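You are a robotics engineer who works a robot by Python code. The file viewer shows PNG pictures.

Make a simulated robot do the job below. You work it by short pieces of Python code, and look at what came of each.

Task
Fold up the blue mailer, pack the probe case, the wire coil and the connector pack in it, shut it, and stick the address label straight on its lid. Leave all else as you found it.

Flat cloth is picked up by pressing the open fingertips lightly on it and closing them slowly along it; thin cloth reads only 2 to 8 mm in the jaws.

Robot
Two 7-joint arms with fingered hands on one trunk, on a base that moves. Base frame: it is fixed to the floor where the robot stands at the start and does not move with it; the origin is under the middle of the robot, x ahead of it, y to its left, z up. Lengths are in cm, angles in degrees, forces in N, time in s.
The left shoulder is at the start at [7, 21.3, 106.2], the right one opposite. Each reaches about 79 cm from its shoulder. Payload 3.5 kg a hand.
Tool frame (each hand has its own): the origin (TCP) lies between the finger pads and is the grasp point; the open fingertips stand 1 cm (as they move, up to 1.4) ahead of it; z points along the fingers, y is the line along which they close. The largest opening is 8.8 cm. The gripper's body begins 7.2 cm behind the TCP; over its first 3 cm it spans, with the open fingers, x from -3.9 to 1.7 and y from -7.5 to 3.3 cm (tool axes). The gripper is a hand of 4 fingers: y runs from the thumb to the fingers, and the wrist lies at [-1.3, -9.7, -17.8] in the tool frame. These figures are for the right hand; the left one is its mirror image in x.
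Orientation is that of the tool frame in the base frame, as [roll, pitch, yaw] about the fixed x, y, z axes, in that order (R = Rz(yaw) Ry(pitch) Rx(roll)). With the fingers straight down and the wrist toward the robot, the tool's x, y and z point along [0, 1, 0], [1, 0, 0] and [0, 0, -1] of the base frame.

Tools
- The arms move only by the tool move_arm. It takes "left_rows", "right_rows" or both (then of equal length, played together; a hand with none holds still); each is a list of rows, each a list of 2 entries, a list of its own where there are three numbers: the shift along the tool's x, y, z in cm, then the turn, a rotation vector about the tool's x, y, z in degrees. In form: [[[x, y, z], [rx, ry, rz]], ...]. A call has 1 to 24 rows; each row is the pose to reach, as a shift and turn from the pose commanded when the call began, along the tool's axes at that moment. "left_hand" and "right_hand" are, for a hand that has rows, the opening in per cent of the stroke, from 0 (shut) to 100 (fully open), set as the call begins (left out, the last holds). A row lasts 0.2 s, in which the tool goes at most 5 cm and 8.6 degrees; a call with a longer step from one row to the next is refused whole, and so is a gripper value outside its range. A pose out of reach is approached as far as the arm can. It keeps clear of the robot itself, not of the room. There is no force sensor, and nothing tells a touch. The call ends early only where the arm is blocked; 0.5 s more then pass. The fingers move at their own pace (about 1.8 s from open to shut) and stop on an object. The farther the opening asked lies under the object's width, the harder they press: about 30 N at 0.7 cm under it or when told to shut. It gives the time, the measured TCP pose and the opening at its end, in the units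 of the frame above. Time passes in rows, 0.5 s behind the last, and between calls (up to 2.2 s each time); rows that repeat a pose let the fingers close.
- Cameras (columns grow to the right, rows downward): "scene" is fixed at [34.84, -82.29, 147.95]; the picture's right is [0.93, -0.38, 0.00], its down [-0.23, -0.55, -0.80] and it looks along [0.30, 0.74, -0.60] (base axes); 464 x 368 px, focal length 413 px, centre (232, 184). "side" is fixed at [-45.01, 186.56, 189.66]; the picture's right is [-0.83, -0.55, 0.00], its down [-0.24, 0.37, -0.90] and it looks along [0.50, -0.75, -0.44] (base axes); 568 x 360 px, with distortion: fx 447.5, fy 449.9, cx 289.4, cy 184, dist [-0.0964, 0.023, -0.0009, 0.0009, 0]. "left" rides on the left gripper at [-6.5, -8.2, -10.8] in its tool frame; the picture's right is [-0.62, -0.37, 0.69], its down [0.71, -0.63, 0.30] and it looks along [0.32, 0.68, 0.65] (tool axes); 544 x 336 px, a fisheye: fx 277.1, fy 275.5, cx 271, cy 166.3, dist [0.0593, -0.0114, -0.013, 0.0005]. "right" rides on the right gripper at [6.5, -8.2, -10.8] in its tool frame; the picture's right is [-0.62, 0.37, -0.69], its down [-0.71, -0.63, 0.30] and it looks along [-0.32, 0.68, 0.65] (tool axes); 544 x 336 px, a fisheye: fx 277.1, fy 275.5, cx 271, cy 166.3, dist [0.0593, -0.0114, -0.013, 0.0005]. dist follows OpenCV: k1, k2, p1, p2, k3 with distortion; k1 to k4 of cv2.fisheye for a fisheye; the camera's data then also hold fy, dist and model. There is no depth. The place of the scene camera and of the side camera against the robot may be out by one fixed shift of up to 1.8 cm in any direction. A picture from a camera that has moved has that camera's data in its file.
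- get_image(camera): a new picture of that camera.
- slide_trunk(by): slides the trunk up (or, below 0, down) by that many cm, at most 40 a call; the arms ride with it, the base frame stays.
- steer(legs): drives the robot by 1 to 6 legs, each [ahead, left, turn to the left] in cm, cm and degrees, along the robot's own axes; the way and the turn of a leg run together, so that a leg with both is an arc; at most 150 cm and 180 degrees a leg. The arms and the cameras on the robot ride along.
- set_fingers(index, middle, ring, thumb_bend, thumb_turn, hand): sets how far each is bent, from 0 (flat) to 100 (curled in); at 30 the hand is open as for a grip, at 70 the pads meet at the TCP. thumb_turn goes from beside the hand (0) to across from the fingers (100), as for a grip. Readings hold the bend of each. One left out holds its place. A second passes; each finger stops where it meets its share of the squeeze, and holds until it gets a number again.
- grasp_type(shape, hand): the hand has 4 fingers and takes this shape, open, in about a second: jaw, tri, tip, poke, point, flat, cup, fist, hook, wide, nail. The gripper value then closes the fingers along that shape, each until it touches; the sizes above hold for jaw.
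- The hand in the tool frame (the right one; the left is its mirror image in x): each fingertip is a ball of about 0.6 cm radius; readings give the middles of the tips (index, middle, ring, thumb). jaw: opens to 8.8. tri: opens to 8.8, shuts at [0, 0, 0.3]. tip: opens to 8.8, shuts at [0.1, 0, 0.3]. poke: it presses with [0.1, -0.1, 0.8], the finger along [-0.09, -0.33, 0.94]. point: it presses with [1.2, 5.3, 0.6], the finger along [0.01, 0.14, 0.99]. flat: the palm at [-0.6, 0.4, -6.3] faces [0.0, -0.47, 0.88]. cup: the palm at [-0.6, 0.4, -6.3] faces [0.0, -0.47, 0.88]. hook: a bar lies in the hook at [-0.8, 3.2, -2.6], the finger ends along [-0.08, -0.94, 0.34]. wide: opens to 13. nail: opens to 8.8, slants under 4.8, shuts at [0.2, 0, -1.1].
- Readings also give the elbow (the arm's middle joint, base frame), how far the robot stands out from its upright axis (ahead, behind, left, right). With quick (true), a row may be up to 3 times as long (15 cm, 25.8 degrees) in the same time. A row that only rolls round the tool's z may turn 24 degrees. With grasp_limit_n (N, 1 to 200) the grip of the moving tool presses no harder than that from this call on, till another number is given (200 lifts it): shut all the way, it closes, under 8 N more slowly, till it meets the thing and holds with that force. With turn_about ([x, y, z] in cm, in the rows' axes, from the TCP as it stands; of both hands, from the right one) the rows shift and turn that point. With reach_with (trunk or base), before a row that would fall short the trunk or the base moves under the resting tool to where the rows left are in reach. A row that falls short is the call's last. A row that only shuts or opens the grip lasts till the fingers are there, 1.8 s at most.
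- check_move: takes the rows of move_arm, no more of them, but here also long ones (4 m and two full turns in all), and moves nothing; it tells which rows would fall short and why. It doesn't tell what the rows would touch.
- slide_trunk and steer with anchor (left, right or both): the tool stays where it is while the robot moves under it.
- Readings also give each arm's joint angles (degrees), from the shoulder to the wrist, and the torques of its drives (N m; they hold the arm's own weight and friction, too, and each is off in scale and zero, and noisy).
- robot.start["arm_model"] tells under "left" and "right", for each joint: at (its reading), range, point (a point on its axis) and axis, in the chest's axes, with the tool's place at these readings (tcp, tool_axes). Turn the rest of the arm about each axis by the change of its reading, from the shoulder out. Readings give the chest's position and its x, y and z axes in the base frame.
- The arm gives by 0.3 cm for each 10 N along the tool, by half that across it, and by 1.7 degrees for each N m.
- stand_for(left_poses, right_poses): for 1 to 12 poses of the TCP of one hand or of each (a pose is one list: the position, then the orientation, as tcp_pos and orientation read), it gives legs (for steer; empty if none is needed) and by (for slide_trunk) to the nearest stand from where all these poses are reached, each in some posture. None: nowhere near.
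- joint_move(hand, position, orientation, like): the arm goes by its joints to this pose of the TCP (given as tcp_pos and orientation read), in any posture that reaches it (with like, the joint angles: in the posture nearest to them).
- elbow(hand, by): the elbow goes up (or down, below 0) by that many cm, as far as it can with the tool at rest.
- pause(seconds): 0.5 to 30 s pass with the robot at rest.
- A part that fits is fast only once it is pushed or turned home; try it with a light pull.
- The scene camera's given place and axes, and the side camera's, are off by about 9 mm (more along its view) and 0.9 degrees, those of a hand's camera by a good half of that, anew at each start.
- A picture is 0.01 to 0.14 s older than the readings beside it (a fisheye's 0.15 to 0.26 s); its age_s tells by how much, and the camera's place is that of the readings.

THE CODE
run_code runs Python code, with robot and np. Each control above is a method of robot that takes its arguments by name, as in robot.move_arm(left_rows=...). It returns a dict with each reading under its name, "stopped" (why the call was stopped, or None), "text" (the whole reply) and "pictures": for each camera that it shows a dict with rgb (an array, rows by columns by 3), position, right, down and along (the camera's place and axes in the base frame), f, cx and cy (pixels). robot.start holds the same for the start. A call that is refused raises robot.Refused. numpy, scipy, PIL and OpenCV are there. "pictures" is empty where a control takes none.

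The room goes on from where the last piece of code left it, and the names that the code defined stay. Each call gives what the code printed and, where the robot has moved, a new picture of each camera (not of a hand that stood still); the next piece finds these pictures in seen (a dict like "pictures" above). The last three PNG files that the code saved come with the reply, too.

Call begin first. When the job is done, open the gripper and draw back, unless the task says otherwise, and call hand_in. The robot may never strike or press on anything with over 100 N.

Request:
begin()

```text
The code runs in /workdir/runs/start0.
clock: 0.0
left_tcp_pos: [60.38, 34.32, 96.76]
left_orientation: [179.3, 0.1, 89.5]
left_gripper_width: 8.73
left_shape: jaw
left_bend: [30.0, 30.0, 30.0, 30.0, 97.0]
left_fingertips: [[-0.5, 4.98, 0.23], [0.87, 4.99, 0.3], [2.33, 5.03, 0.03], [-0.05, -4.99, 0.09]]
left_joint angles: [150.5, 43.2, 24.0, 94.5, 37.7, -11.9, -42.6]
left_joint torques: [13.39, -8.39, 5.56, -3.65, -0.62, 0.21, -0.2]
left_elbow: [20.25, 40.51, 124.54]
right_tcp_pos: [39.74, -39.6, 99.35]
right_orientation: [179.2, -0.7, 90.1]
right_gripper_width: 8.78
right_shape: jaw
right_bend: [30.0, 30.0, 30.0, 30.0, 97.0]
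right_fingertips: [[0.54, 4.88, 0.23], [-0.92, 4.98, 0.23], [-2.3, 4.98, 0.04], [0.06, -5.0, 0.07]]
right_joint angles: [165.8, -2.8, -65.3, 130.1, -50.9, -14.9, -33.9]
right_joint torques: [5.45, -3.8, -1.41, -4.47, -0.41, 0.4, 0.04]
right_elbow: [15.53, -22.68, 134.61]
trunk travel left (down, up): [-62.5, 21.5]
robot x, y, heading: [0.15, -0.06, -0.0]
stands out: [66.8, 26.4, 48.1, 46.2]
chest position: [3.53, -0.19, 106.67]
chest axes: [[0.9995, 0.0, -0.0323], [0.0001, 1.0, 0.0006], [0.0323, -0.0006, 0.9995]]
at 0 s; pictures: scene, right, left, side
```

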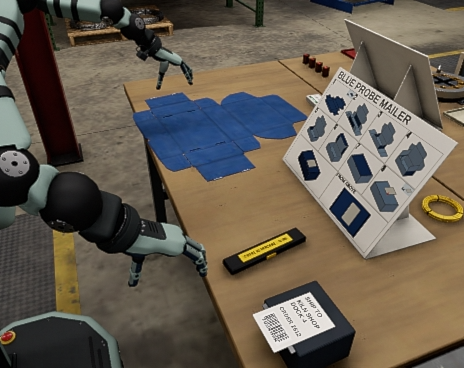

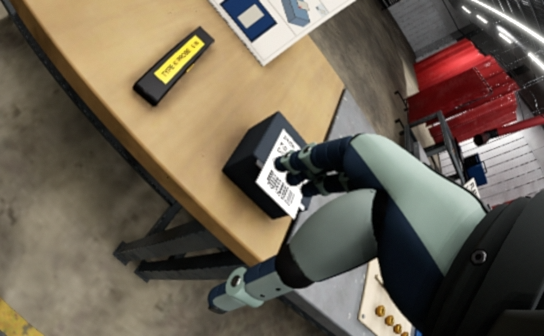

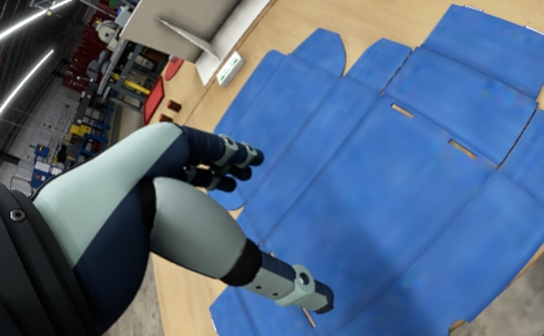

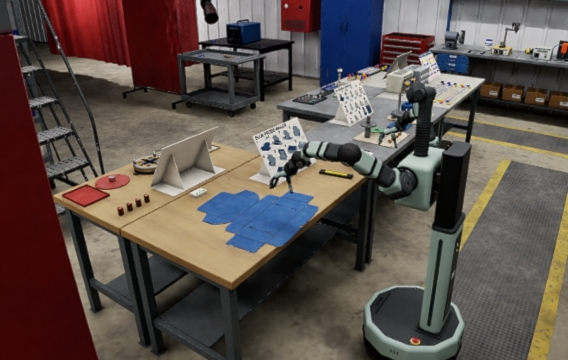

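```python
from PIL import Image
import cv2, json
print(robot.start.keys())
print(robot.start['arm_model'])
for k,v in robot.start['pictures'].items():
    print(k,{a:b for a,b in v.items() if a!='rgb'})
def save(img,name,s=3,box=None):
    im=Image.fromarray(img)
    if box: im=im.crop(box)
    im=im.resize((int(im.width*s),int(im.height*s)),Image.LANCZOS); im.save(name)
P=robot.start['pictures']
save(P['scene']['rgb'],'a.png',3)
save(P['scene']['rgb'],'b.png',6,(270,55,464,270))
save(P['side']['rgb'],'c.png',4,(120,100,380,300))
```

```text
dict_keys(['stopped', 'text', 'clock', 'left_tcp_pos', 'left_orientation', 'left_gripper_width', 'left_shape', 'left_bend', 'left_fingertips', 'left_joint angles', 'left_joint torques', 'left_elbow', 'right_tcp_pos', 'right_orientation', 'right_gripper_width', 'right_shape', 'right_bend', 'right_fingertips', 'right_joint angles', 'right_joint torques', 'right_elbow', 'trunk travel left (down, up)', 'robot x, y, heading', 'stands out', 'chest position', 'chest axes', 'pictures', 'arm_model'])
{'left': {'at': [150.48, 43.15, 24.01, 94.49, 37.71, -11.92, -42.62], 'range': [[-66.0, 170.0], [-23.0, 147.0], [-147.0, 147.0], [2.0, 144.0], [-84.0, 84.0], [-115.0, 115.0], [-172.0, 172.0]], 'point': [[3.59, 14.6, -0.33], [3.59, 21.35, -0.33], [6.58, 27.41, 5.38], [16.3, 40.69, 18.21], [37.62, 34.84, 14.99], [43.13, 35.79, 10.4], [46.77, 35.75, 6.28]], 'axis': [[0.0, -1.0, 0.0006], [-0.8857, 0.0003, 0.4643], [-0.3388, -0.6843, -0.6457], [0.0703, 0.666, -0.7427], [0.4112, 0.659, 0.6299], [0.5003, -0.7407, 0.4484], [-0.6607, 0.0081, 0.7506]], 'slides': [False, False, False, False, False, False, False], 'tcp': [54.13, 34.39, -6.59], 'tool_axes': [[0.0107, 0.9999, -0.0014], [0.9971, -0.0106, 0.0759], [0.0759, -0.0022, -0.9971]]}, 'right': {'at': [165.83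, -2.8, -65.3, 130.07, -50.87, -14.87, -33.93], 'range': [[-66.0, 170.0], [-23.0, 147.0], [-147.0, 147.0], [2.0, 144.0], [-84.0, 84.0], [-115.0, 115.0], [-172.0, 172.0]], 'point': [[3.58, -14.48, -0.31], [3.58, -21.23, -0.31], [5.47, -20.79, 8.33], [11.08, -22.39, 28.36], [16.37, -40.07, 15.75], [22.16, -41.04, 11.52], [25.81, -40.98, 7.4]], 'axis': [[0.0, -1.0, 0.0006], [0.977, -0.0001, -0.2133], [0.2131, 0.0495, 0.9758], [0.8832, 0.4172, -0.214], [-0.4319, 0.5462, -0.7177], [-0.4158, -0.8267, -0.379], [0.6627, 0.01, -0.7489]], 'slides': [False, False, False, False, False, False, False], 'tcp': [33.21, -39.56, -5.43], 'tool_axes': [[-0.0027, 0.9999, 0.0109], [0.9969, 0.0018, 0.0785], [0.0785, 0.0111, -0.9969]]}}
scene {'position': array([ 34.84, -82.29, 147.95]), 'right': array([ 0.925, -0.38 ,  0.   ]), 'down': array([-0.2271, -0.5528, -0.8018]), 'along': array([ 0.3047,  0.7417, -0.5976]), 'f': 413.2, 'cx': 232.0, 'cy': 184.0, 'age_s': 0.121}
right {'position': array([ 31.36, -33.3 , 110.18]), 'right': array([ 0.3595, -0.6273,  0.6908]), 'down': array([-0.6254, -0.7114, -0.3205]), 'along': array([ 0.6926, -0.3168, -0.648 ]), 'f': 277.1, 'cx': 271.0, 'cy': 166.3, 'fy': 275.5, 'dist': array([ 0.0593, -0.0114, -0.013 ,  0.0005]), 'model': 'fisheye', 'age_s': 0.213}
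left {'position': array([ 52.07,  27.73, 107.64]), 'right': array([-0.3673, -0.6164, -0.6965]), 'down': array([-0.618 ,  0.7214, -0.3125]), 'along': array([ 0.695 ,  0.3157, -0.646 ]), 'f': 277.1, 'cx': 271.0, 'cy': 166.3, 'fy': 275.5, 'dist': array([ 0.0593, -0.0114, -0.013 ,  0.0005]), 'model': 'fisheye', 'age_s': 0.221}
side {'position': array([-45.01, 186.56, 189.66]), 'right': array([-0.8338, -0.552 ,  0.    ]), 'down': array([-0.2418,  0.3652, -0.899 ]), 'along': array([ 0.4963, -0.7496, -0.438 ]), 'f': 447.5, 'cx': 289.4, 'cy': 184.0, 'fy': 449.9, 'dist': array([-0.0964,  0.023 , -0.0009,  0.0009,  0.    ]), 'model': 'radial', 'age_s': 0.083}
at 0 s; pictures: a.png, b.png, c.png
```

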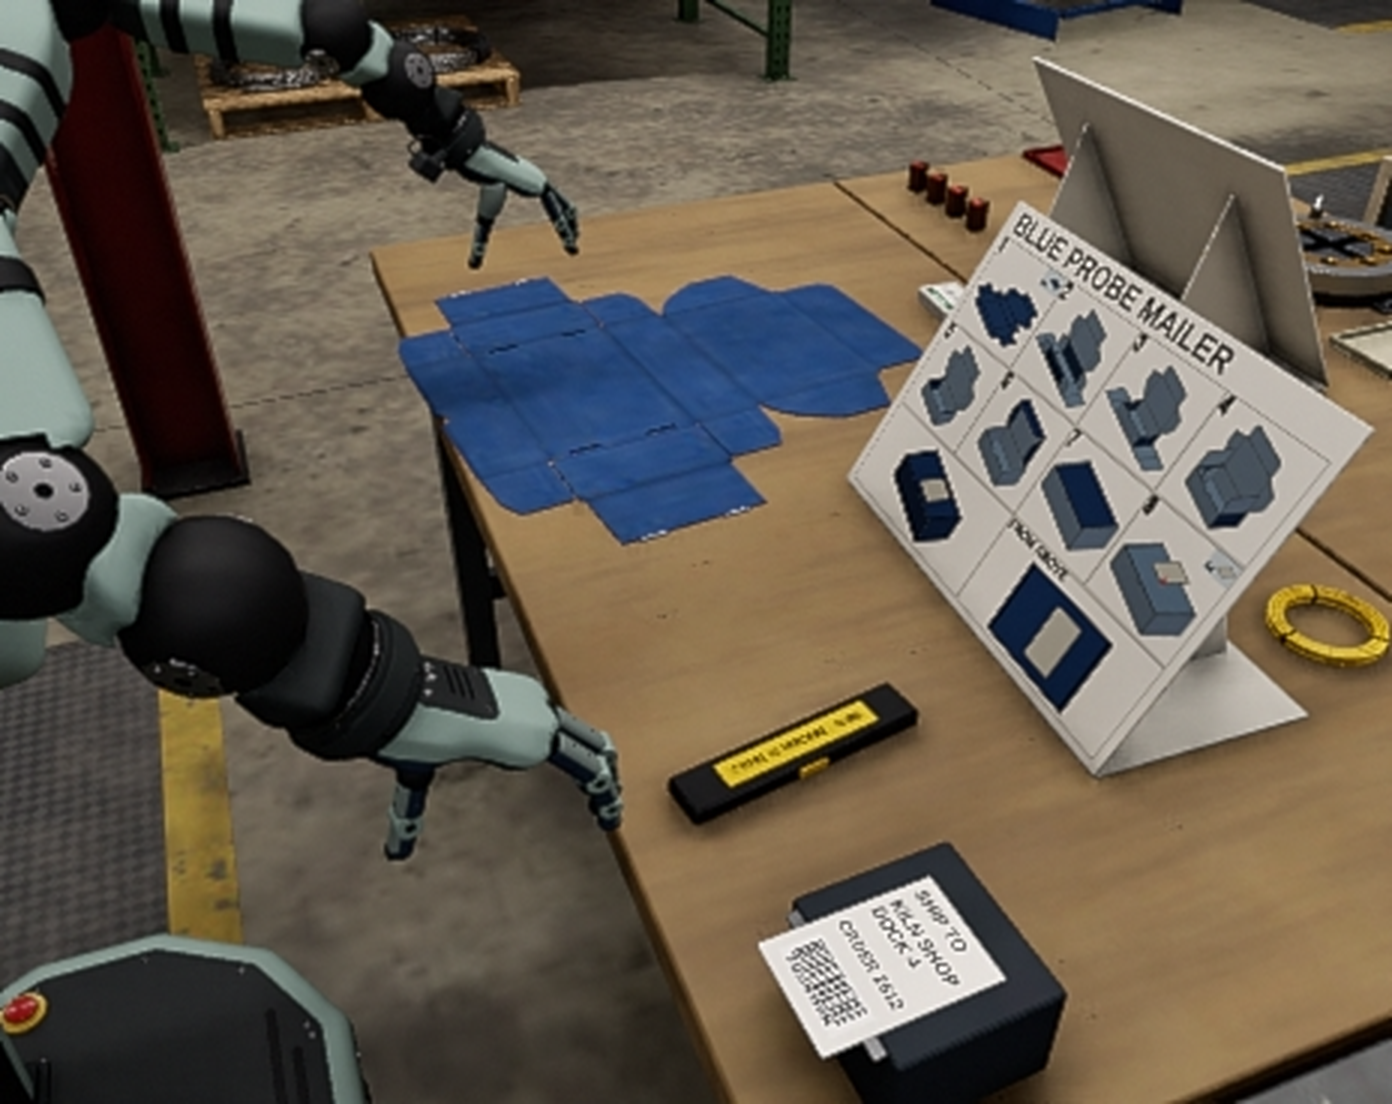

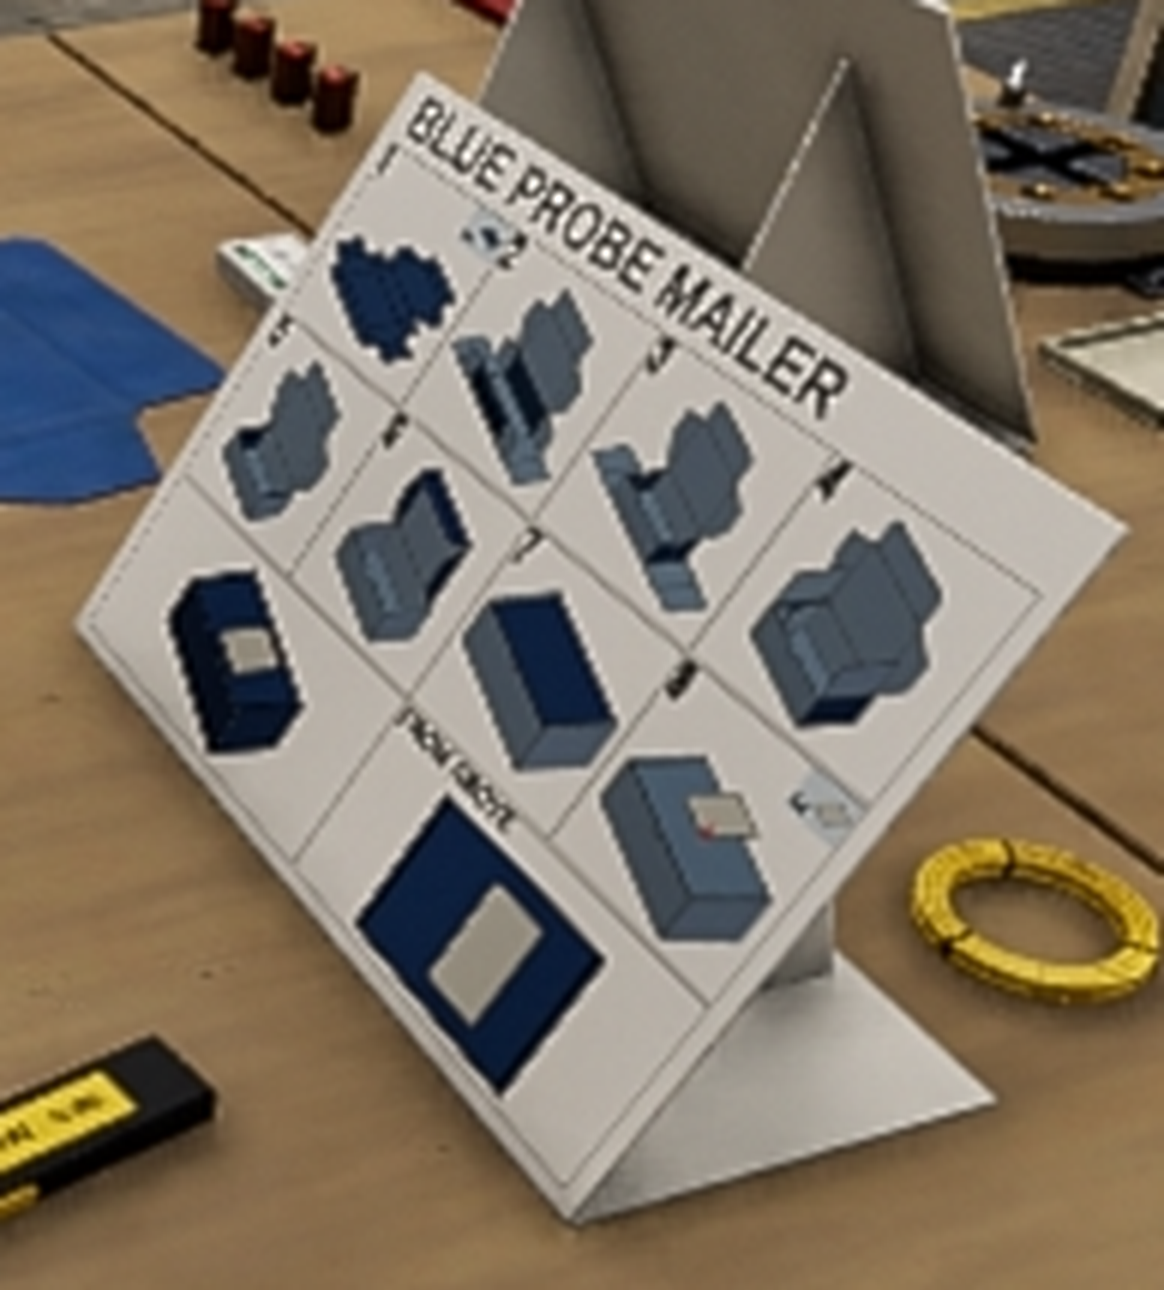

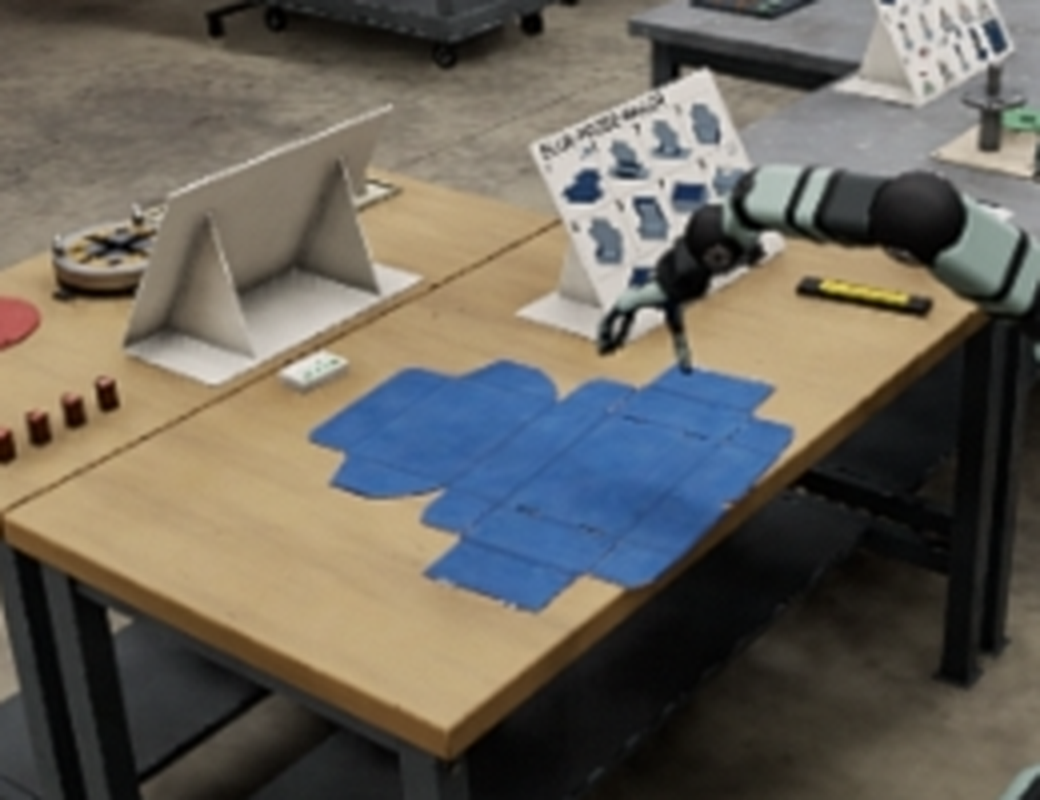

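```python
from scipy.spatial.transform import Rotation as Rot
import time
def ray(c,u,v):
    fx=c['f']; fy=c.get('fy',fx)
    m=c.get('model')
    K=np.array([[fx,0,c['cx']],[0,fy,c['cy']],[0,0,1.]])
    if m=='fisheye':
        x=(u-c['cx'])/fx;y=(v-c['cy'])/fy; td=np.hypot(x,y); k=c['dist']; t=td
        for i in range(20):
            f=t*(1+k[0]*t**2+k[1]*t**4+k[2]*t**6+k[3]*t**8)-td
            df=1+3*k[0]*t**2+5*k[1]*t**4+7*k[2]*t**6+9*k[3]*t**8
            t-=f/df
        s=np.sin(t)/max(td,1e-9); d=np.array([x*s,y*s,np.cos(t)])
    elif m=='radial':
        p=cv2.undistortPoints(np.array([[[u,v]]],float),K,np.array(c['dist']))[0,0]; d=np.array([p[0],p[1],1])
    else: d=np.array([(u-c['cx'])/fx,(v-c['cy'])/fy,1])
    d=d[0]*np.array(c['right'])+d[1]*np.array(c['down'])+d[2]*np.array(c['along'])
    return np.array(c['position'],float),d/np.linalg.norm(d)
def proj(c,P):
    P=np.atleast_2d(np.array(P,float))-np.array(c['position'])
    X=P@np.array(c['right']);Y=P@np.array(c['down']);Z=P@np.array(c['along'])
    fx=c['f']; fy=c.get('fy',fx); m=c.get('model')
    if m=='fisheye':
        r=np.hypot(X,Y); t=np.arctan2(r,Z); k=c['dist']
        t=np.minimum(t,1.45)
        td=t*(1+k[0]*t**2+k[1]*t**4+k[2]*t**6+k[3]*t**8); s=td/np.maximum(r,1e-9); x=X*s;y=Y*s
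    elif m=='radial':
        k=c['dist'];x=X/Z;y=Y/Z;r2=x*x+y*y;q=1+k[0]*r2+k[1]*r2*r2+k[4]*r2**3
        x,y=x*q+2*k[2]*x*y+k[3]*(r2+2*x*x),y*q+k[2]*(r2+2*y*y)+2*k[3]*x*y
    else: x=X/Z;y=Y/Z
    return np.stack([fx*x+c['cx'],fy*y+c['cy']],1)
def onz(c,u,v,z):
    o,d=ray(c,u,v); return o+d*(z-o[2])/d[2]
def tri(*obs):
    A=np.zeros((3,3));b=np.zeros(3);rs=[]
    for c,u,v in obs:
        o,d=ray(c,u,v);M=np.eye(3)-np.outer(d,d);A+=M;b+=M@o;rs.append((o,M))
    p=np.linalg.solve(A,b)
    return p,[round(float(np.linalg.norm(M@(p-o))),2) for o,M in rs]
np.set_printoptions(precision=2,suppress=True,linewidth=150)
S=P['scene'];D=P['side'];L=P['left'];Rr=P['right']
def sc(u,v): return (S,u/3-.33,v/3-.33)
def sd(u,v): return (D,120+u/4-.37,100+v/4-.37)
print('table corner',tri(sc(371,252),sd(447,738)))
print('table corner2',tri(sc(836,182),sd(5,514)))
print('rollover R far',tri(sc(766,503),sd(681,366),(L,452,5)))
print('rollover R near',tri(sc(624,545),sd(775,385)))
print('rollover L near',tri(sc(435,300),sd(541,610)))
print('rollover L far',tri(sc(548,277),sd(424,574)))
print('lid flap',tri(sc(921,353),sd(410,368)))
print('lid flap',tri(sc(833,285),sd(310,437)))
print('card',tri(sc(1022,202),sd(527,145)),tri(sc(1373,428),sd(707,69)))
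```

```text
table corner (array([53.03, 82.5 , 78.72]), [1.89, 1.89])
table corner2 (array([123.51,  80.3 ,  79.29]), [1.68, 1.68])
rollover R far (array([76.44,  5.65, 79.86]), [2.02, 1.76, 0.89])
rollover R near (array([61.99,  3.78, 80.61]), [1.38, 1.38])
rollover L near (array([57.34, 61.4 , 80.09]), [1.81, 1.81])
rollover L far (array([72.51, 62.8 , 79.94]), [1.72, 1.72])
lid flap (array([106.24,  25.94,  80.37]), [1.35, 1.35])
lid flap (array([105.41,  46.59,  79.84]), [1.72, 1.72])
card (array([100.95,   4.69, 106.73]), [0.99, 0.99]) (array([ 98.35, -36.83, 107.17]), [1.14, 1.14])
at 0 s; pictures: none, as the robot has not moved
```

```python
st=dict(robot.start)
def Rm(o): return Rot.from_euler('xyz',o,degrees=True).as_matrix()
def eul(R): return Rot.from_matrix(R).as_euler('xyz',degrees=True)
cmd={h:(np.array(st[h+'_tcp_pos'],float),Rm(st[h+'_orientation'])) for h in('left','right')}
def upd(r):
    global st
    for k,v in r.items():
        st[k]=v
    return r
def pose(h): return np.array(st[h+'_tcp_pos'],float),Rm(st[h+'_orientation'])
def sync(h=None):
    for k in ([h] if h else ['left','right']): cmd[k]=pose(k)
def interp(p0,R0,p1,R1,n):
    rv=Rot.from_matrix(R0.T@R1).as_rotvec()
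    return [(p0+(p1-p0)*(i/n),R0@Rot.from_rotvec(rv*i/n).as_matrix()) for i in range(1,n+1)]
def nsteps(p0,R0,p1,R1,v=4.0,w=8.0):
    return max(1,int(np.ceil(max(np.linalg.norm(p1-p0)/v,np.degrees(Rot.from_matrix(R0.T@R1).magnitude())/w)-1e-6)))
def torows(h,poses,base=None):
    p0,R0=base or cmd[h]
    return [[[float(x) for x in R0.T@(p-p0)],[float(x) for x in Rot.from_matrix(R0.T@R).as_rotvec(degrees=True)]] for p,R in poses]
CAM={'left':(np.array([-6.5,-8.2,-10.8]),),'right':(np.array([6.5,-8.2,-10.8]),)}
CT={}
for h in('left','right'):
    p,R=pose(h);c=P[h]
    CT[h]=(R.T@(c['position']-p),R.T@np.stack([c['right'],c['down'],c['along']],1))
    print(CT[h])
def campose(h,cpos,target,roll=0,up=np.array([0,0,1.])):
    a=np.array(target,float)-np.array(cpos,float);a/=np.linalg.norm(a)
    r=np.cross(a,up);r/=np.linalg.norm(r);d=np.cross(a,r)
    Rc=np.stack([r,d,a],1)@Rot.from_euler('z',roll,degrees=True).as_matrix()
    U,_,Vt=np.linalg.svd(Rc@CT[h][1].T);R=U@Vt
    return np.array(cpos,float)-R@CT[h][0],R
for roll in(-60,-45,-30,0,30):
    p,R=campose('right',[66,-16,112],[92,-16,94],roll)
    print(roll,p,eul(R))
    r=robot.check_move(right_rows=torows('right',[(p,R)]));print(r['text'][:400])
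```

```text
(array([ -6.68,  -8.12, -10.97]), array([[-0.62,  0.72,  0.32],
       [-0.37, -0.63,  0.68],
       [ 0.69,  0.3 ,  0.65]]))
(array([  6.45,  -8.22, -10.87]), array([[-0.62, -0.71, -0.33],
       [ 0.37, -0.63,  0.68],
       [-0.69,  0.3 ,  0.65]]))
-60 [ 77.16 -18.09 102.08] [172.37  -2.18 111.74]
right hand would fall short: row 1 (row 1: the arm is stretched; short by 1.8 cm and 1.0 degrees; no clear posture reaches the last pose from here; it does with the base 10.0 cm ahead and 0.0 to the left; it does with the tool turned by [11.0, -28.0, -1.0] degrees about the base axes; with reach_with the robot looks for a place from which the rows are in reach)
right fingertips at the last pose, a
-45 [ 76.88 -17.55 101.69] [168.59 -13.92 103.7 ]
every row is in reach
right fingertips at the last pose, as now bent (base frame): [[81.3, -15.9, 102.7], [81.7, -17.2, 102.3], [82.0, -18.6, 102.2], [71.9, -18.3, 100.7]]
-30 [ 76.7  -16.91 101.42] [166.36 -26.07  95.89]
every row is in reach
right fingertips at the last pose, as now bent (base frame): [[81.2, -16.2, 102.6], [81.5, -17.4, 102.0], [81.6, -18.8, 101.6], [71.6, -16.7, 100.4]]
0 [ 76.64 -15.48 101.33] [168.18 -50.6   77.39]
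every row is in reach
right fingertips at the last pose, as now bent (base frame): [[81.1, -16.7, 102.4], [81.0, -17.5, 101.2], [80.7, -18.6, 100.3], [71.8, -13.4, 100.7]]
30 [ 76.99 -14.2  101.85] [-163.31  -71.57   34.56]
every row is in reach
right fingertips at the last pose, as now bent (base frame): [[80.8, -16.9, 102.0], [80.5, -17.1, 100.6], [80.0, -17.6, 99.3], [73.0, -10.8, 102.4]]
at 0 s; pictures: scene, side
```

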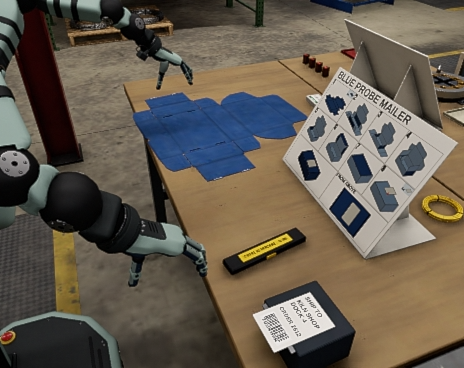

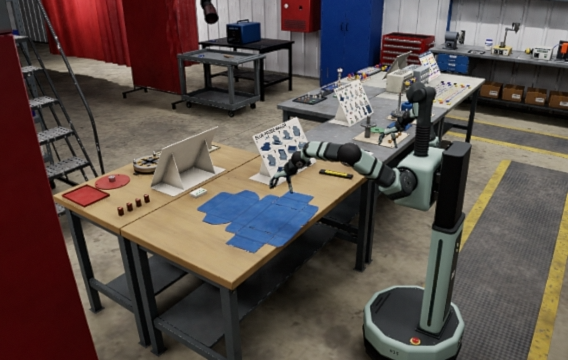

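```python
def short(r):
    s=f"t={r.get('clock')} stop={r.get('stopped')}"
    for h in('left','right'):
        if h+'_tcp_pos' in r:
            p,R=pose(h)
            e=p-cmd[h][0]; a=Rot.from_matrix(R@cmd[h][1].T).as_rotvec(degrees=True)
            s+=f"\n {h}: {p} {np.array(r[h+'_orientation'])} w={r.get(h+'_gripper_width')} err={e} rot={a}"
    return s
def play(left=None,right=None,verbose=True,**kw):
    # absolute pose lists
    seqs={h:s for h,s in(('left',left),('right',right)) if s}
    n=max(len(s) for s in seqs.values())
    for h in seqs: seqs[h]=list(seqs[h])+[seqs[h][-1]]*(n-len(seqs[h]))
    r=None
    for i in range(0,n,24):
        a={h+'_rows':torows(h,s[i:i+24]) for h,s in seqs.items()}
        r=upd(robot.move_arm(**a,**kw))
        for h,s in seqs.items(): cmd[h]=s[i:i+24][-1]
        kw={k:v for k,v in kw.items() if not k.endswith('_hand')}
        if r['stopped']:
            print('STOPPED',r['stopped']); print(short(r))
            for h in seqs: sync(h)
            return r
    if verbose: print(short(r))
    return r
def path(h,wps,v=4.0,w=8.0,start=None):
    p0,R0=start or cmd[h];out=[]
    for wp in wps:
        if isinstance(wp,tuple): p1,R1=wp
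        else: p1,R1=wp,None
        p1=p0 if p1 is None else np.array(p1,float)
        R1=R0 if R1 is None else (np.array(R1,float) if np.ndim(R1)==2 else Rm(R1))
        out+=interp(p0,R0,p1,R1,nsteps(p0,R0,p1,R1,v,w)); p0,R0=p1,R1
    return out
def go(h,*wps,v=4.0,w=8.0,**kw):
    return play(**{h:path(h,wps,v,w)},**kw)
def img(cam):
    r=robot.get_image(camera=cam); return r['pictures'][cam]
def pinview(c,target,fov=50,size=(900,700),up=np.array([0,0,1.])):
    o=np.array(c['position']);a=np.array(target,float)-o;a/=np.linalg.norm(a)
    r=np.cross(a,up);r/=np.linalg.norm(r);d=np.cross(a,r)
    W,H=size;f=W/2/np.tan(np.radians(fov/2))
    u,v=np.meshgrid(np.arange(W),np.arange(H))
    X=o+a+((u-W/2)/f)[...,None]*r+((v-H/2)/f)[...,None]*d
    m=proj(c,X.reshape(-1,3)).reshape(H,W,2).astype(np.float32)
    im=cv2.remap(c['rgb'],m[...,0],m[...,1],cv2.INTER_CUBIC)
    return dict(rgb=im,position=o,right=r,down=d,along=a,f=f,cx=W/2,cy=H/2)
p,R=campose('right',[64,-20,114],[92,-28,90],-30)
print(p,eul(R))
r=go('right',([45,-36,108],None),(p,R))
print(r['text'])
robot.pause(seconds=0.5)
c=img('right');C1=c
save(pinview(c,[92,-16,94],85,(1200,900))['rgb'],'a.png',1)
```

```text
[ 73.15 -23.56 102.56] [171.69 -26.46  77.58]
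t=2.7 stop=None
 left: [60.6  34.26 96.92] [178.9   0.1  89.4] w=8.73 err=[ 0.22 -0.06  0.16] rot=[-0.  -0.4 -0.1]
 right: [ 73.27 -23.72 103.07] [171.9 -26.6  77.9] w=8.79 err=[ 0.12 -0.16  0.51] rot=[0.18 0.15 0.41]
clock: 2.7
left_tcp_pos: [60.6, 34.26, 96.92]
left_orientation: [178.9, 0.1, 89.4]
left_gripper_width: 8.73
left_shape: jaw
left_bend: [30.0, 30.0, 30.0, 30.0, 97.0]
left_fingertips: [[-0.5, 4.98, 0.23], [0.87, 4.99, 0.3], [2.33, 5.03, 0.03], [-0.05, -4.99, 0.09]]
left_joint angles: [150.9, 43.6, 24.0, 95.0, 37.6, -11.3, -42.7]
left_joint torques: [13.39, -7.52, 5.63, -3.94, -0.55, 0.26, -0.15]
left_elbow: [20.21, 40.69, 124.61]
right_tcp_pos: [73.27, -23.72, 103.07]
right_orientation: [171.9, -26.6, 77.9]
right_gripper_width: 8.79
right_shape: jaw
right_bend: [30.0, 30.0, 30.0, 30.0, 97.0]
right_fingertips: [[0.54, 4.88, 0.23], [-0.92, 4.98, 0.23], [-2.3, 4.98, 0.04], [0.06, -5.0, 0.07]]
right_joint angles: [135.8, -2.4, -29.5, 68.6, -38.8, -10.1, 42.3]
right_joint torques: [15.39, -1.38, -2.15, -5.79, 0.31, 0.72, -0.02]
right_elbow: [29.3, -21.49, 125.76]
right joints allow a turn about the tool's z of: [50.0, -30.0]
trunk travel left (down, up): [-62.5, 21.5]
robot x, y, heading: [0.17, -0.06, -0.0]
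stands out: [79.0, 26.4, 48.3, 35.6]
chest position: [3.65, 0.0, 106.66]
chest axes: [[0.9994, -0.0002, -0.0334], [0.0002, 1.0, 0.0005], [0.0334, -0.0005, 0.9994]]
at 3 s; pictures: scene, right, side, a.png
```

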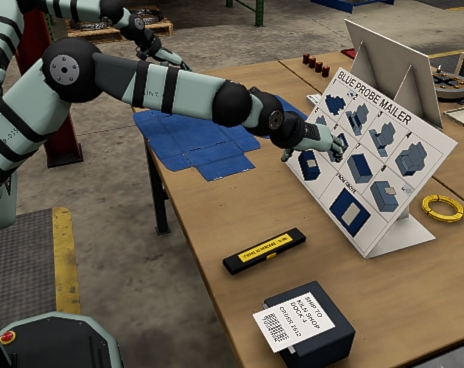

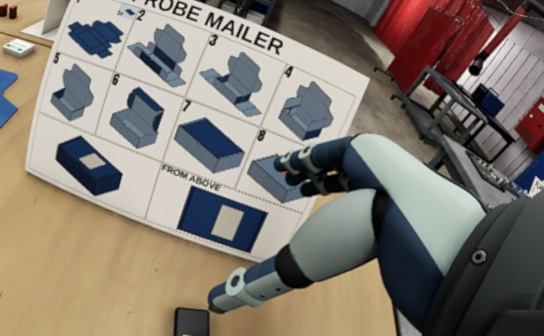

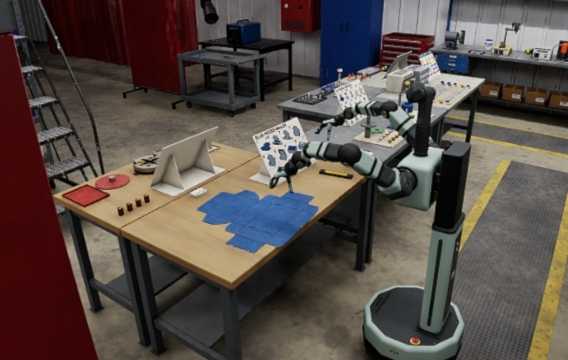

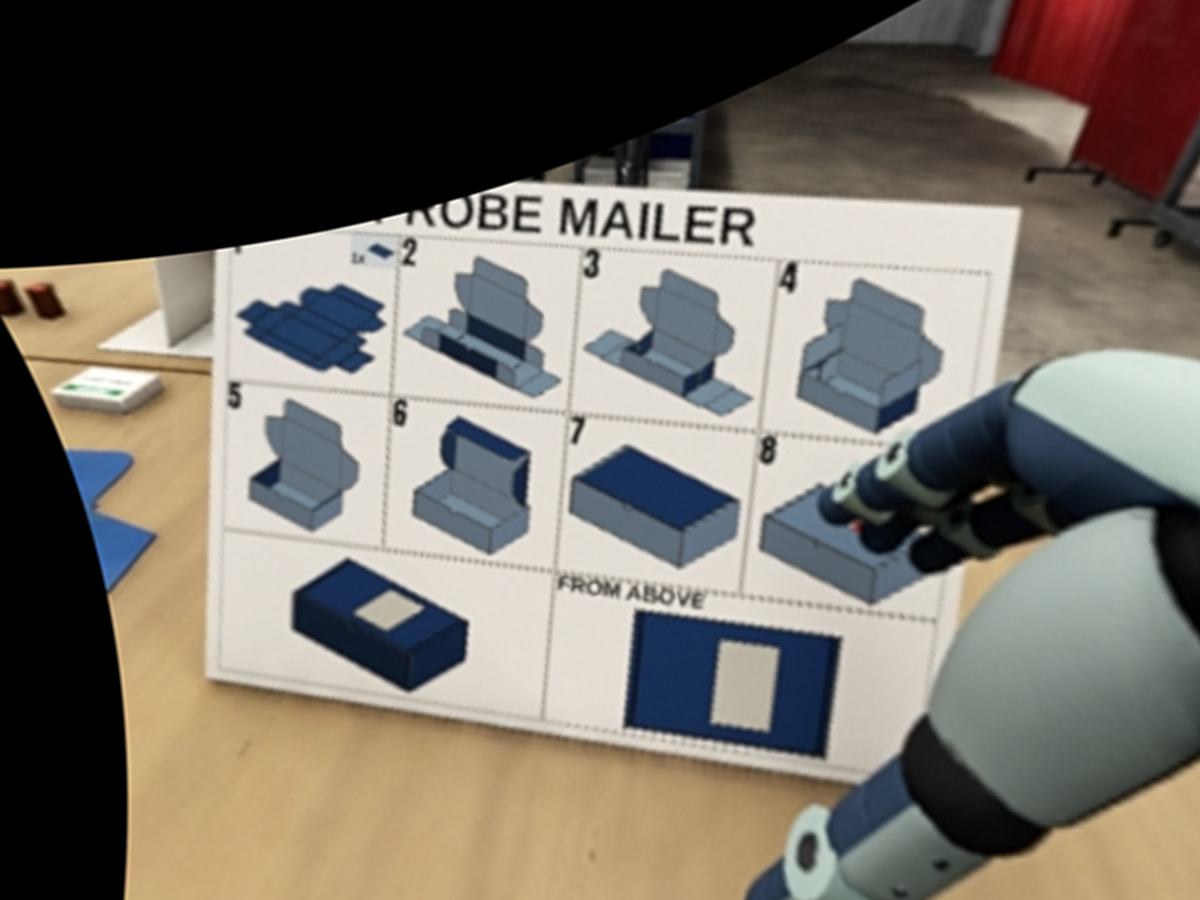

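```python
p,R=campose('right',[67,-27,111],[90,-42,92],-30)
print(p,eul(R))
r=go('right',(p,R))
robot.pause(seconds=0.5)
c=img('right');C2=c
save(pinview(c,[92,-24,93],65,(1000,900))['rgb'],'a.png',1)
```

```text
[ 75.47 -33.61 100.42] [166.34 -26.06  62.79]
t=4.5 stop=None
 left: [60.45 34.27 96.92] [178.8   0.2  89.4] w=8.73 err=[ 0.07 -0.05  0.16] rot=[-0.1 -0.5 -0.1]
 right: [ 75.91 -33.76 100.65] [166.3 -26.3  63.1] w=8.79 err=[ 0.44 -0.15  0.23] rot=[ 0.19 -0.14  0.29]
at 5 s; pictures: scene, right, side, a.png
```

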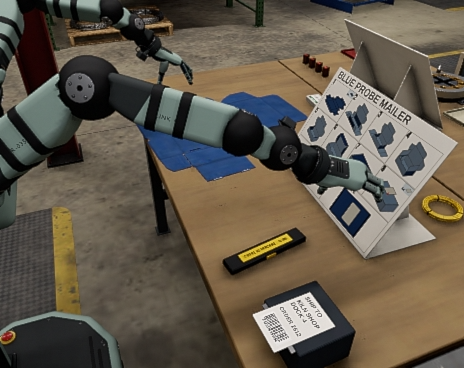

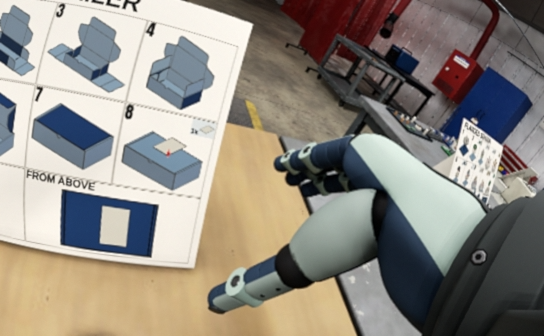

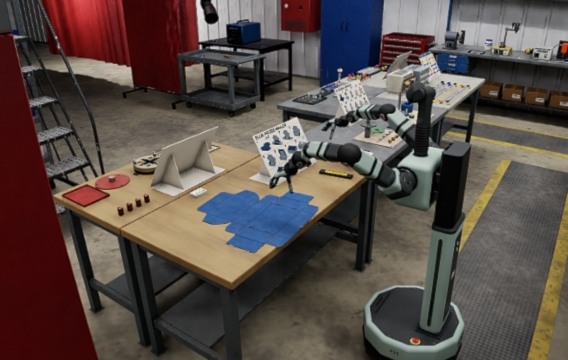

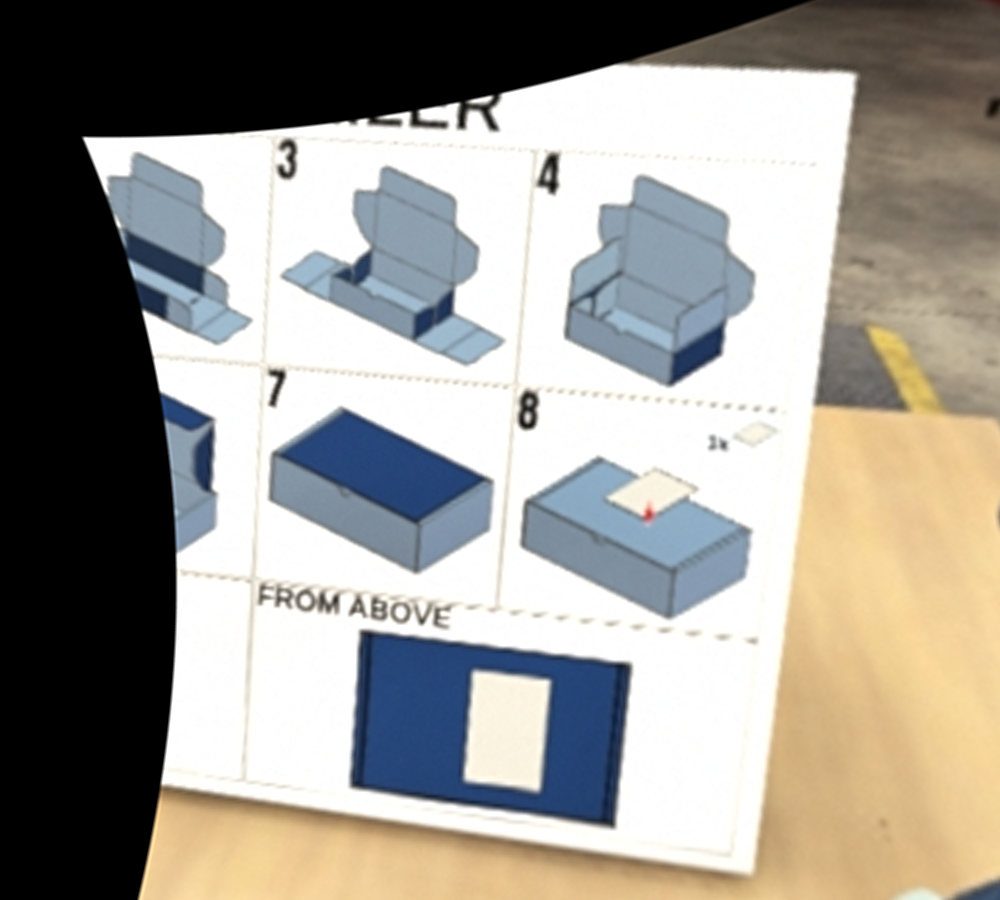

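```python
RD=np.array([[0,1,0],[1,0,0],[0,0,-1.]]).T
r=play(right=path('right',[([55,-28,108],RD)]),left=path('left',[([55,28,108],RD)]))
def drive(legs,**kw):
    r=upd(robot.steer(legs=legs,**kw)); sync(); print(short(r), r['robot x, y, heading']); return r
r=drive([[0,33,0]])
print(r['text'])
```

```text
t=7.4 stop=None
 left: [ 55.19  28.3  107.82] [179.9  -0.2  89.9] w=8.73 err=[ 0.19  0.3  -0.18] rot=[ 0.2 -0.1 -0.1]
 right: [ 55.06 -27.86 107.7 ] [180.   -0.1  90. ] w=8.79 err=[ 0.06  0.14 -0.3 ] rot=[ 0.1 -0.  -0. ]
t=10.1 stop=None
 left: [ 55.28  62.14 107.76] [179.9   0.   89.7] w=8.73 err=[0. 0. 0.] rot=[0. 0. 0.]
 right: [ 54.9    5.96 107.81] [180.   -0.1  89.8] w=8.79 err=[0. 0. 0.] rot=[0. 0. 0.] [0.03, 33.71, -0.1]
clock: 10.1
left_tcp_pos: [55.28, 62.14, 107.76]
left_orientation: [179.9, 0.0, 89.7]
left_gripper_width: 8.73
left_shape: jaw
left_bend: [30.0, 30.0, 30.0, 30.0, 97.0]
left_fingertips: [[-0.5, 4.98, 0.23], [0.87, 4.99, 0.3], [2.33, 5.03, 0.03], [-0.05, -4.99, 0.09]]
left_joint angles: [166.5, 36.3, 29.1, 101.1, 49.4, -22.5, -33.4]
left_joint torques: [10.94, -6.23, 4.74, -4.4, -0.47, 0.27, -0.2]
left_elbow: [15.37, 71.41, 129.62]
right_tcp_pos: [54.9, 5.96, 107.81]
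right_orientation: [180.0, -0.1, 89.8]
right_gripper_width: 8.79
right_shape: jaw
right_bend: [30.0, 30.0, 30.0, 30.0, 97.0]
right_fingertips: [[0.54, 4.88, 0.23], [-0.92, 4.98, 0.23], [-2.3, 4.98, 0.04], [0.06, -5.0, 0.07]]
right_joint angles: [158.7, -18.6, -46.1, 101.5, -52.3, -21.5, 11.1]
right_joint torques: [9.56, 0.1, -3.27, -4.67, 0.25, 0.46, 0.07]
right_elbow: [19.16, 19.89, 132.27]
trunk travel left (down, up): [-62.6, 21.4]
robot x, y, heading: [0.03, 33.71, -0.1]
stands out: [61.5, 26.4, 45.4, 34.1]
chest position: [3.61, 33.79, 106.85]
chest axes: [[0.9995, -0.0032, -0.0316], [0.0032, 1.0, -0.0003], [0.0316, 0.0002, 0.9995]]
at 10 s; pictures: scene, right, left, side
```

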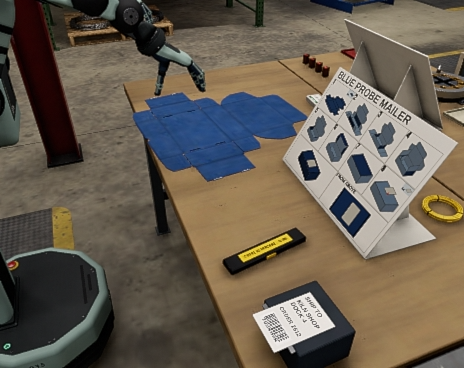

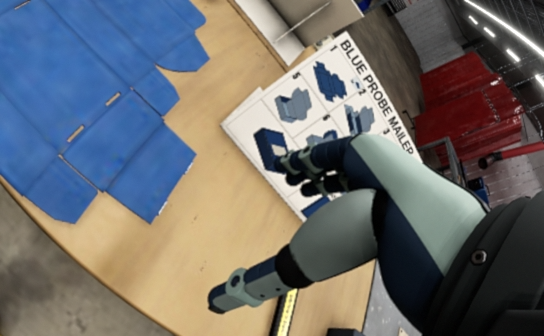

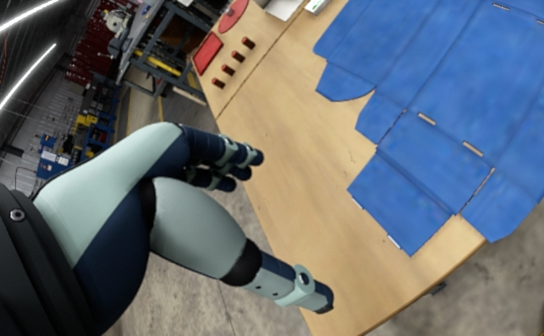

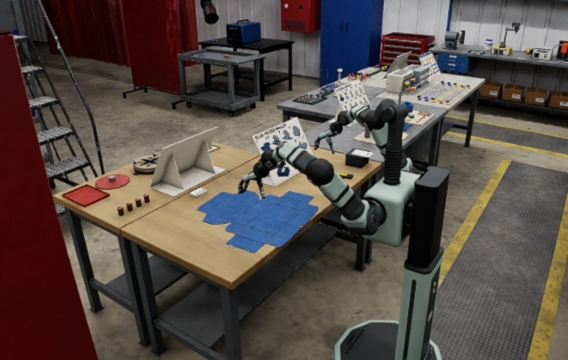

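```python
r=drive([[14,0,0]])
SV=[]
def snap(h,wait=True):
    if wait: upd(robot.pause(seconds=0.5))
    c=dict(img(h)); c['h']=h; c['tcp']=pose(h) if h in cmd else None
    return c
def Rz(a): return Rot.from_euler('z',a,degrees=True).as_matrix()
def Ry(a): return Rot.from_euler('y',a,degrees=True).as_matrix()
def Rx(a): return Rot.from_euler('x',a,degrees=True).as_matrix()
MIR=np.diag([1,-1,1.]);MX=np.diag([-1,1,1.])
def mirror(p,R,y0=33.5):
    p=np.array(p,float).copy();p[1]=2*y0-p[1];return p,MIR@R@MX
views=[([60,14,108],RD),([62,16,102],Ry(25)@RD),([76,16,106],Ry(15)@RD),([62,8,104],Rz(30)@Ry(20)@RD),([66,16,104],Rx(25)@Ry(20)@RD),([84,18,102],Rz(10)@Ry(10)@RD)]
for p,R in views:
    pl,Rl=mirror(p,R)
    r=play(right=path('right',[(p,R)]),left=path('left',[(pl,Rl)]))
    SV.append(snap('right'));SV.append(snap('left',False))
ims=[c['rgb'] for c in SV]
Image.fromarray(np.vstack([np.hstack(ims[i:i+4]) for i in(0,4,8)])).resize((1632,756)).save('a.png')
```

```text
t=12.2 stop=None
 left: [ 68.46  62.23 107.93] [-180.     0.    89.7] w=8.73 err=[0. 0. 0.] rot=[0. 0. 0.]
 right: [ 68.18   6.17 107.87] [-179.9    0.    89.8] w=8.79 err=[0. 0. 0.] rot=[0. 0. 0.] [13.31, 33.82, 0.1]
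t=13.6 stop=None
 left: [ 64.53  57.31 107.67] [179.9  -0.4  90. ] w=8.73 err=[ 4.53  4.31 -0.33] rot=[ 0.4 -0.1 -0. ]
 right: [ 64.18   9.93 106.4 ] [-178.1   -0.2   89.7] w=8.79 err=[ 4.18 -4.07 -1.6 ] rot=[ 0.2  1.9 -0.3]
t=16.6 stop=None
 left: [ 66.26  55.48 101.71] [-154.7   -0.1   89.8] w=8.73 err=[ 4.26  4.48 -0.29] rot=[ 0.1  0.3 -0.2]
 right: [ 65.92  12.01 101.81] [-155.    -0.1   89.6] w=8.79 err=[ 3.92 -3.99 -0.19] rot=[ 0.1 -0.  -0.4]
t=18.7 stop=None
 left: [ 80.31  55.13 106.13] [-164.    -0.4   89.8] w=8.73 err=[4.31 4.13 0.13] rot=[ 0.4  1.  -0.2]
 right: [ 79.98  12.17 105.81] [-164.2    0.    89.9] w=8.79 err=[ 3.98 -3.83 -0.19] rot=[ 0.   0.8 -0.1]
t=21.4 stop=None
 left: [ 66.26  63.32 103.91] [-160.1    0.2   59.8] w=8.73 err=[ 4.26  4.32 -0.09] rot=[-0.22  0.01 -0.2 ]
 right: [ 65.7    3.94 103.64] [-160.    -0.1  119.8] w=8.79 err=[ 3.7  -4.06 -0.36] rot=[ 0.09  0.05 -0.2 ]
t=24.1 stop=None
 left: [ 70.32  55.45 103.91] [-159.6   24.9   90.1] w=8.73 err=[ 4.32  4.45 -0.09] rot=[ 0.1   0.36 -0.07]
 right: [ 69.96  12.13 103.81] [-159.9  -25.1   90. ] w=8.79 err=[ 3.96 -3.87 -0.19] rot=[0.1  0.09 0.04]
t=26.3 stop=None
 left: [ 82.79  54.01 102.7 ] [-166.4    8.1   82.6] w=8.73 err=[-1.21  5.01  0.7 ] rot=[-7.46  4.78  2.34]
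 right: [ 83.04  13.91 102.26] [-166.6   -7.1   98.2] w=8.79 err=[-0.96 -4.09  0.26] rot=[ 6.47  4.48 -1.59]
at 27 s; pictures: scene, right, left, side, a.png
```

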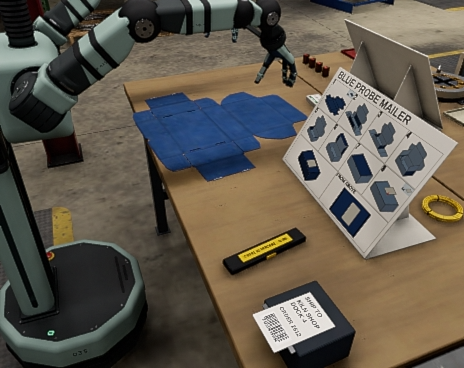

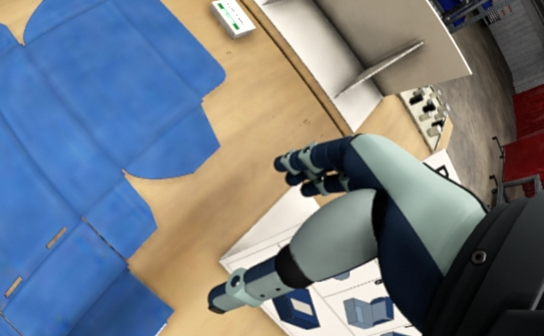

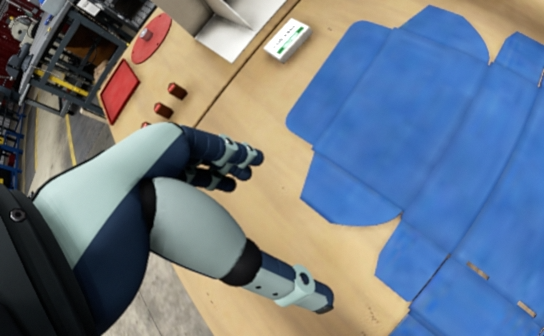

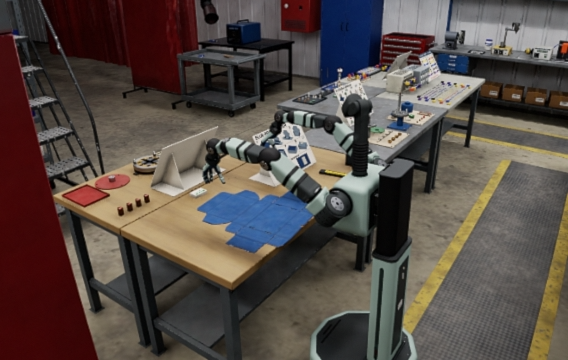

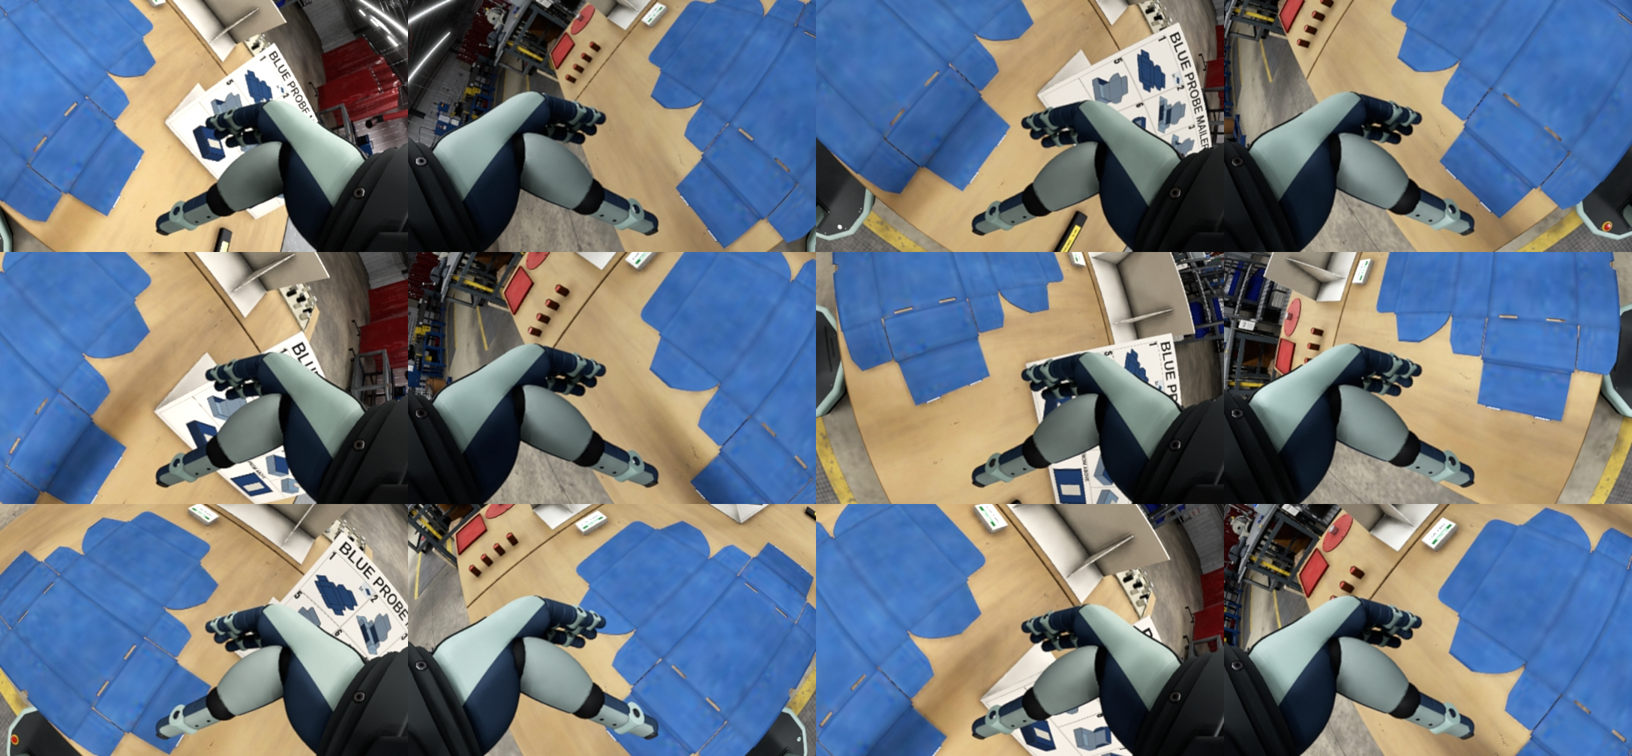

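```python
print(r['text']); print(r.keys())
```

```text
clock: 26.3
left_tcp_pos: [82.79, 54.01, 102.7]
left_orientation: [-166.4, 8.1, 82.6]
left_gripper_width: 8.73
left_shape: jaw
left_bend: [30.0, 30.0, 30.0, 30.0, 97.0]
left_fingertips: [[-0.5, 4.98, 0.23], [0.87, 4.99, 0.3], [2.33, 5.03, 0.03], [-0.05, -4.99, 0.09]]
left_joint angles: [131.9, 8.8, 15.0, 48.3, 13.0, -59.5, -18.6]
left_joint torques: [18.71, -1.51, 2.23, -5.98, -0.28, 0.25, -0.24]
left_elbow: [44.07, 58.93, 123.5]
left hand out of reach, approached as far as the arm can: row 4 (row 4: the arm is stretched; short by 2.2 cm and 3.0 degrees)
right_tcp_pos: [83.04, 13.91, 102.26]
right_orientation: [-166.6, -7.1, 98.2]
right_gripper_width: 8.79
right_shape: jaw
right_bend: [30.0, 30.0, 30.0, 30.0, 97.0]
right_fingertips: [[0.54, 4.88, 0.23], [-0.92, 4.98, 0.23], [-2.3, 4.98, 0.04], [0.06, -5.0, 0.07]]
right_joint angles: [131.9, 6.5, 5.4, 48.6, -5.1, -59.1, -4.9]
right_joint torques: [16.26, -0.98, 0.59, -5.52, -0.08, 0.43, 0.04]
right_elbow: [43.78, 9.38, 123.89]
right hand out of reach, approached as far as the arm can: row 4 (row 4: the arm is stretched; short by 1.3 cm and 2.0 degrees)
left joints allow a turn about the tool's z of: [0.0, -20.0]
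right joints allow a turn about the tool's z of: [20.0, 0.0]
trunk travel left (down, up): [-62.6, 21.4]
robot x, y, heading: [13.3, 33.82, 0.1]
stands out: [76.8, 26.3, 30.9, 29.5]
chest position: [17.31, 33.79, 106.64]
chest axes: [[0.9993, -0.0012, -0.0376], [0.0012, 1.0, 0.0], [0.0376, 0.0, 0.9993]]
dict_keys(['stopped', 'text', 'clock', 'left_tcp_pos', 'left_orientation', 'left_gripper_width', 'left_shape', 'left_bend', 'left_fingertips', 'left_joint angles', 'left_joint torques', 'left_elbow', 'left hand out of reach, approached as far as the arm can', 'right_tcp_pos', 'right_orientation', 'right_gripper_width', 'right_shape', 'right_bend', 'right_fingertips', 'right_joint angles', 'right_joint torques', 'right_elbow', 'right hand out of reach, approached as far as the arm can', "left joints allow a turn about the tool's z of", "right joints allow a turn about the tool's z of", 'trunk travel left (down, up)', 'robot x, y, heading', 'stands out', 'chest position', 'chest axes', 'pictures'])
at 27 s; pictures: none, as the robot has not moved
```

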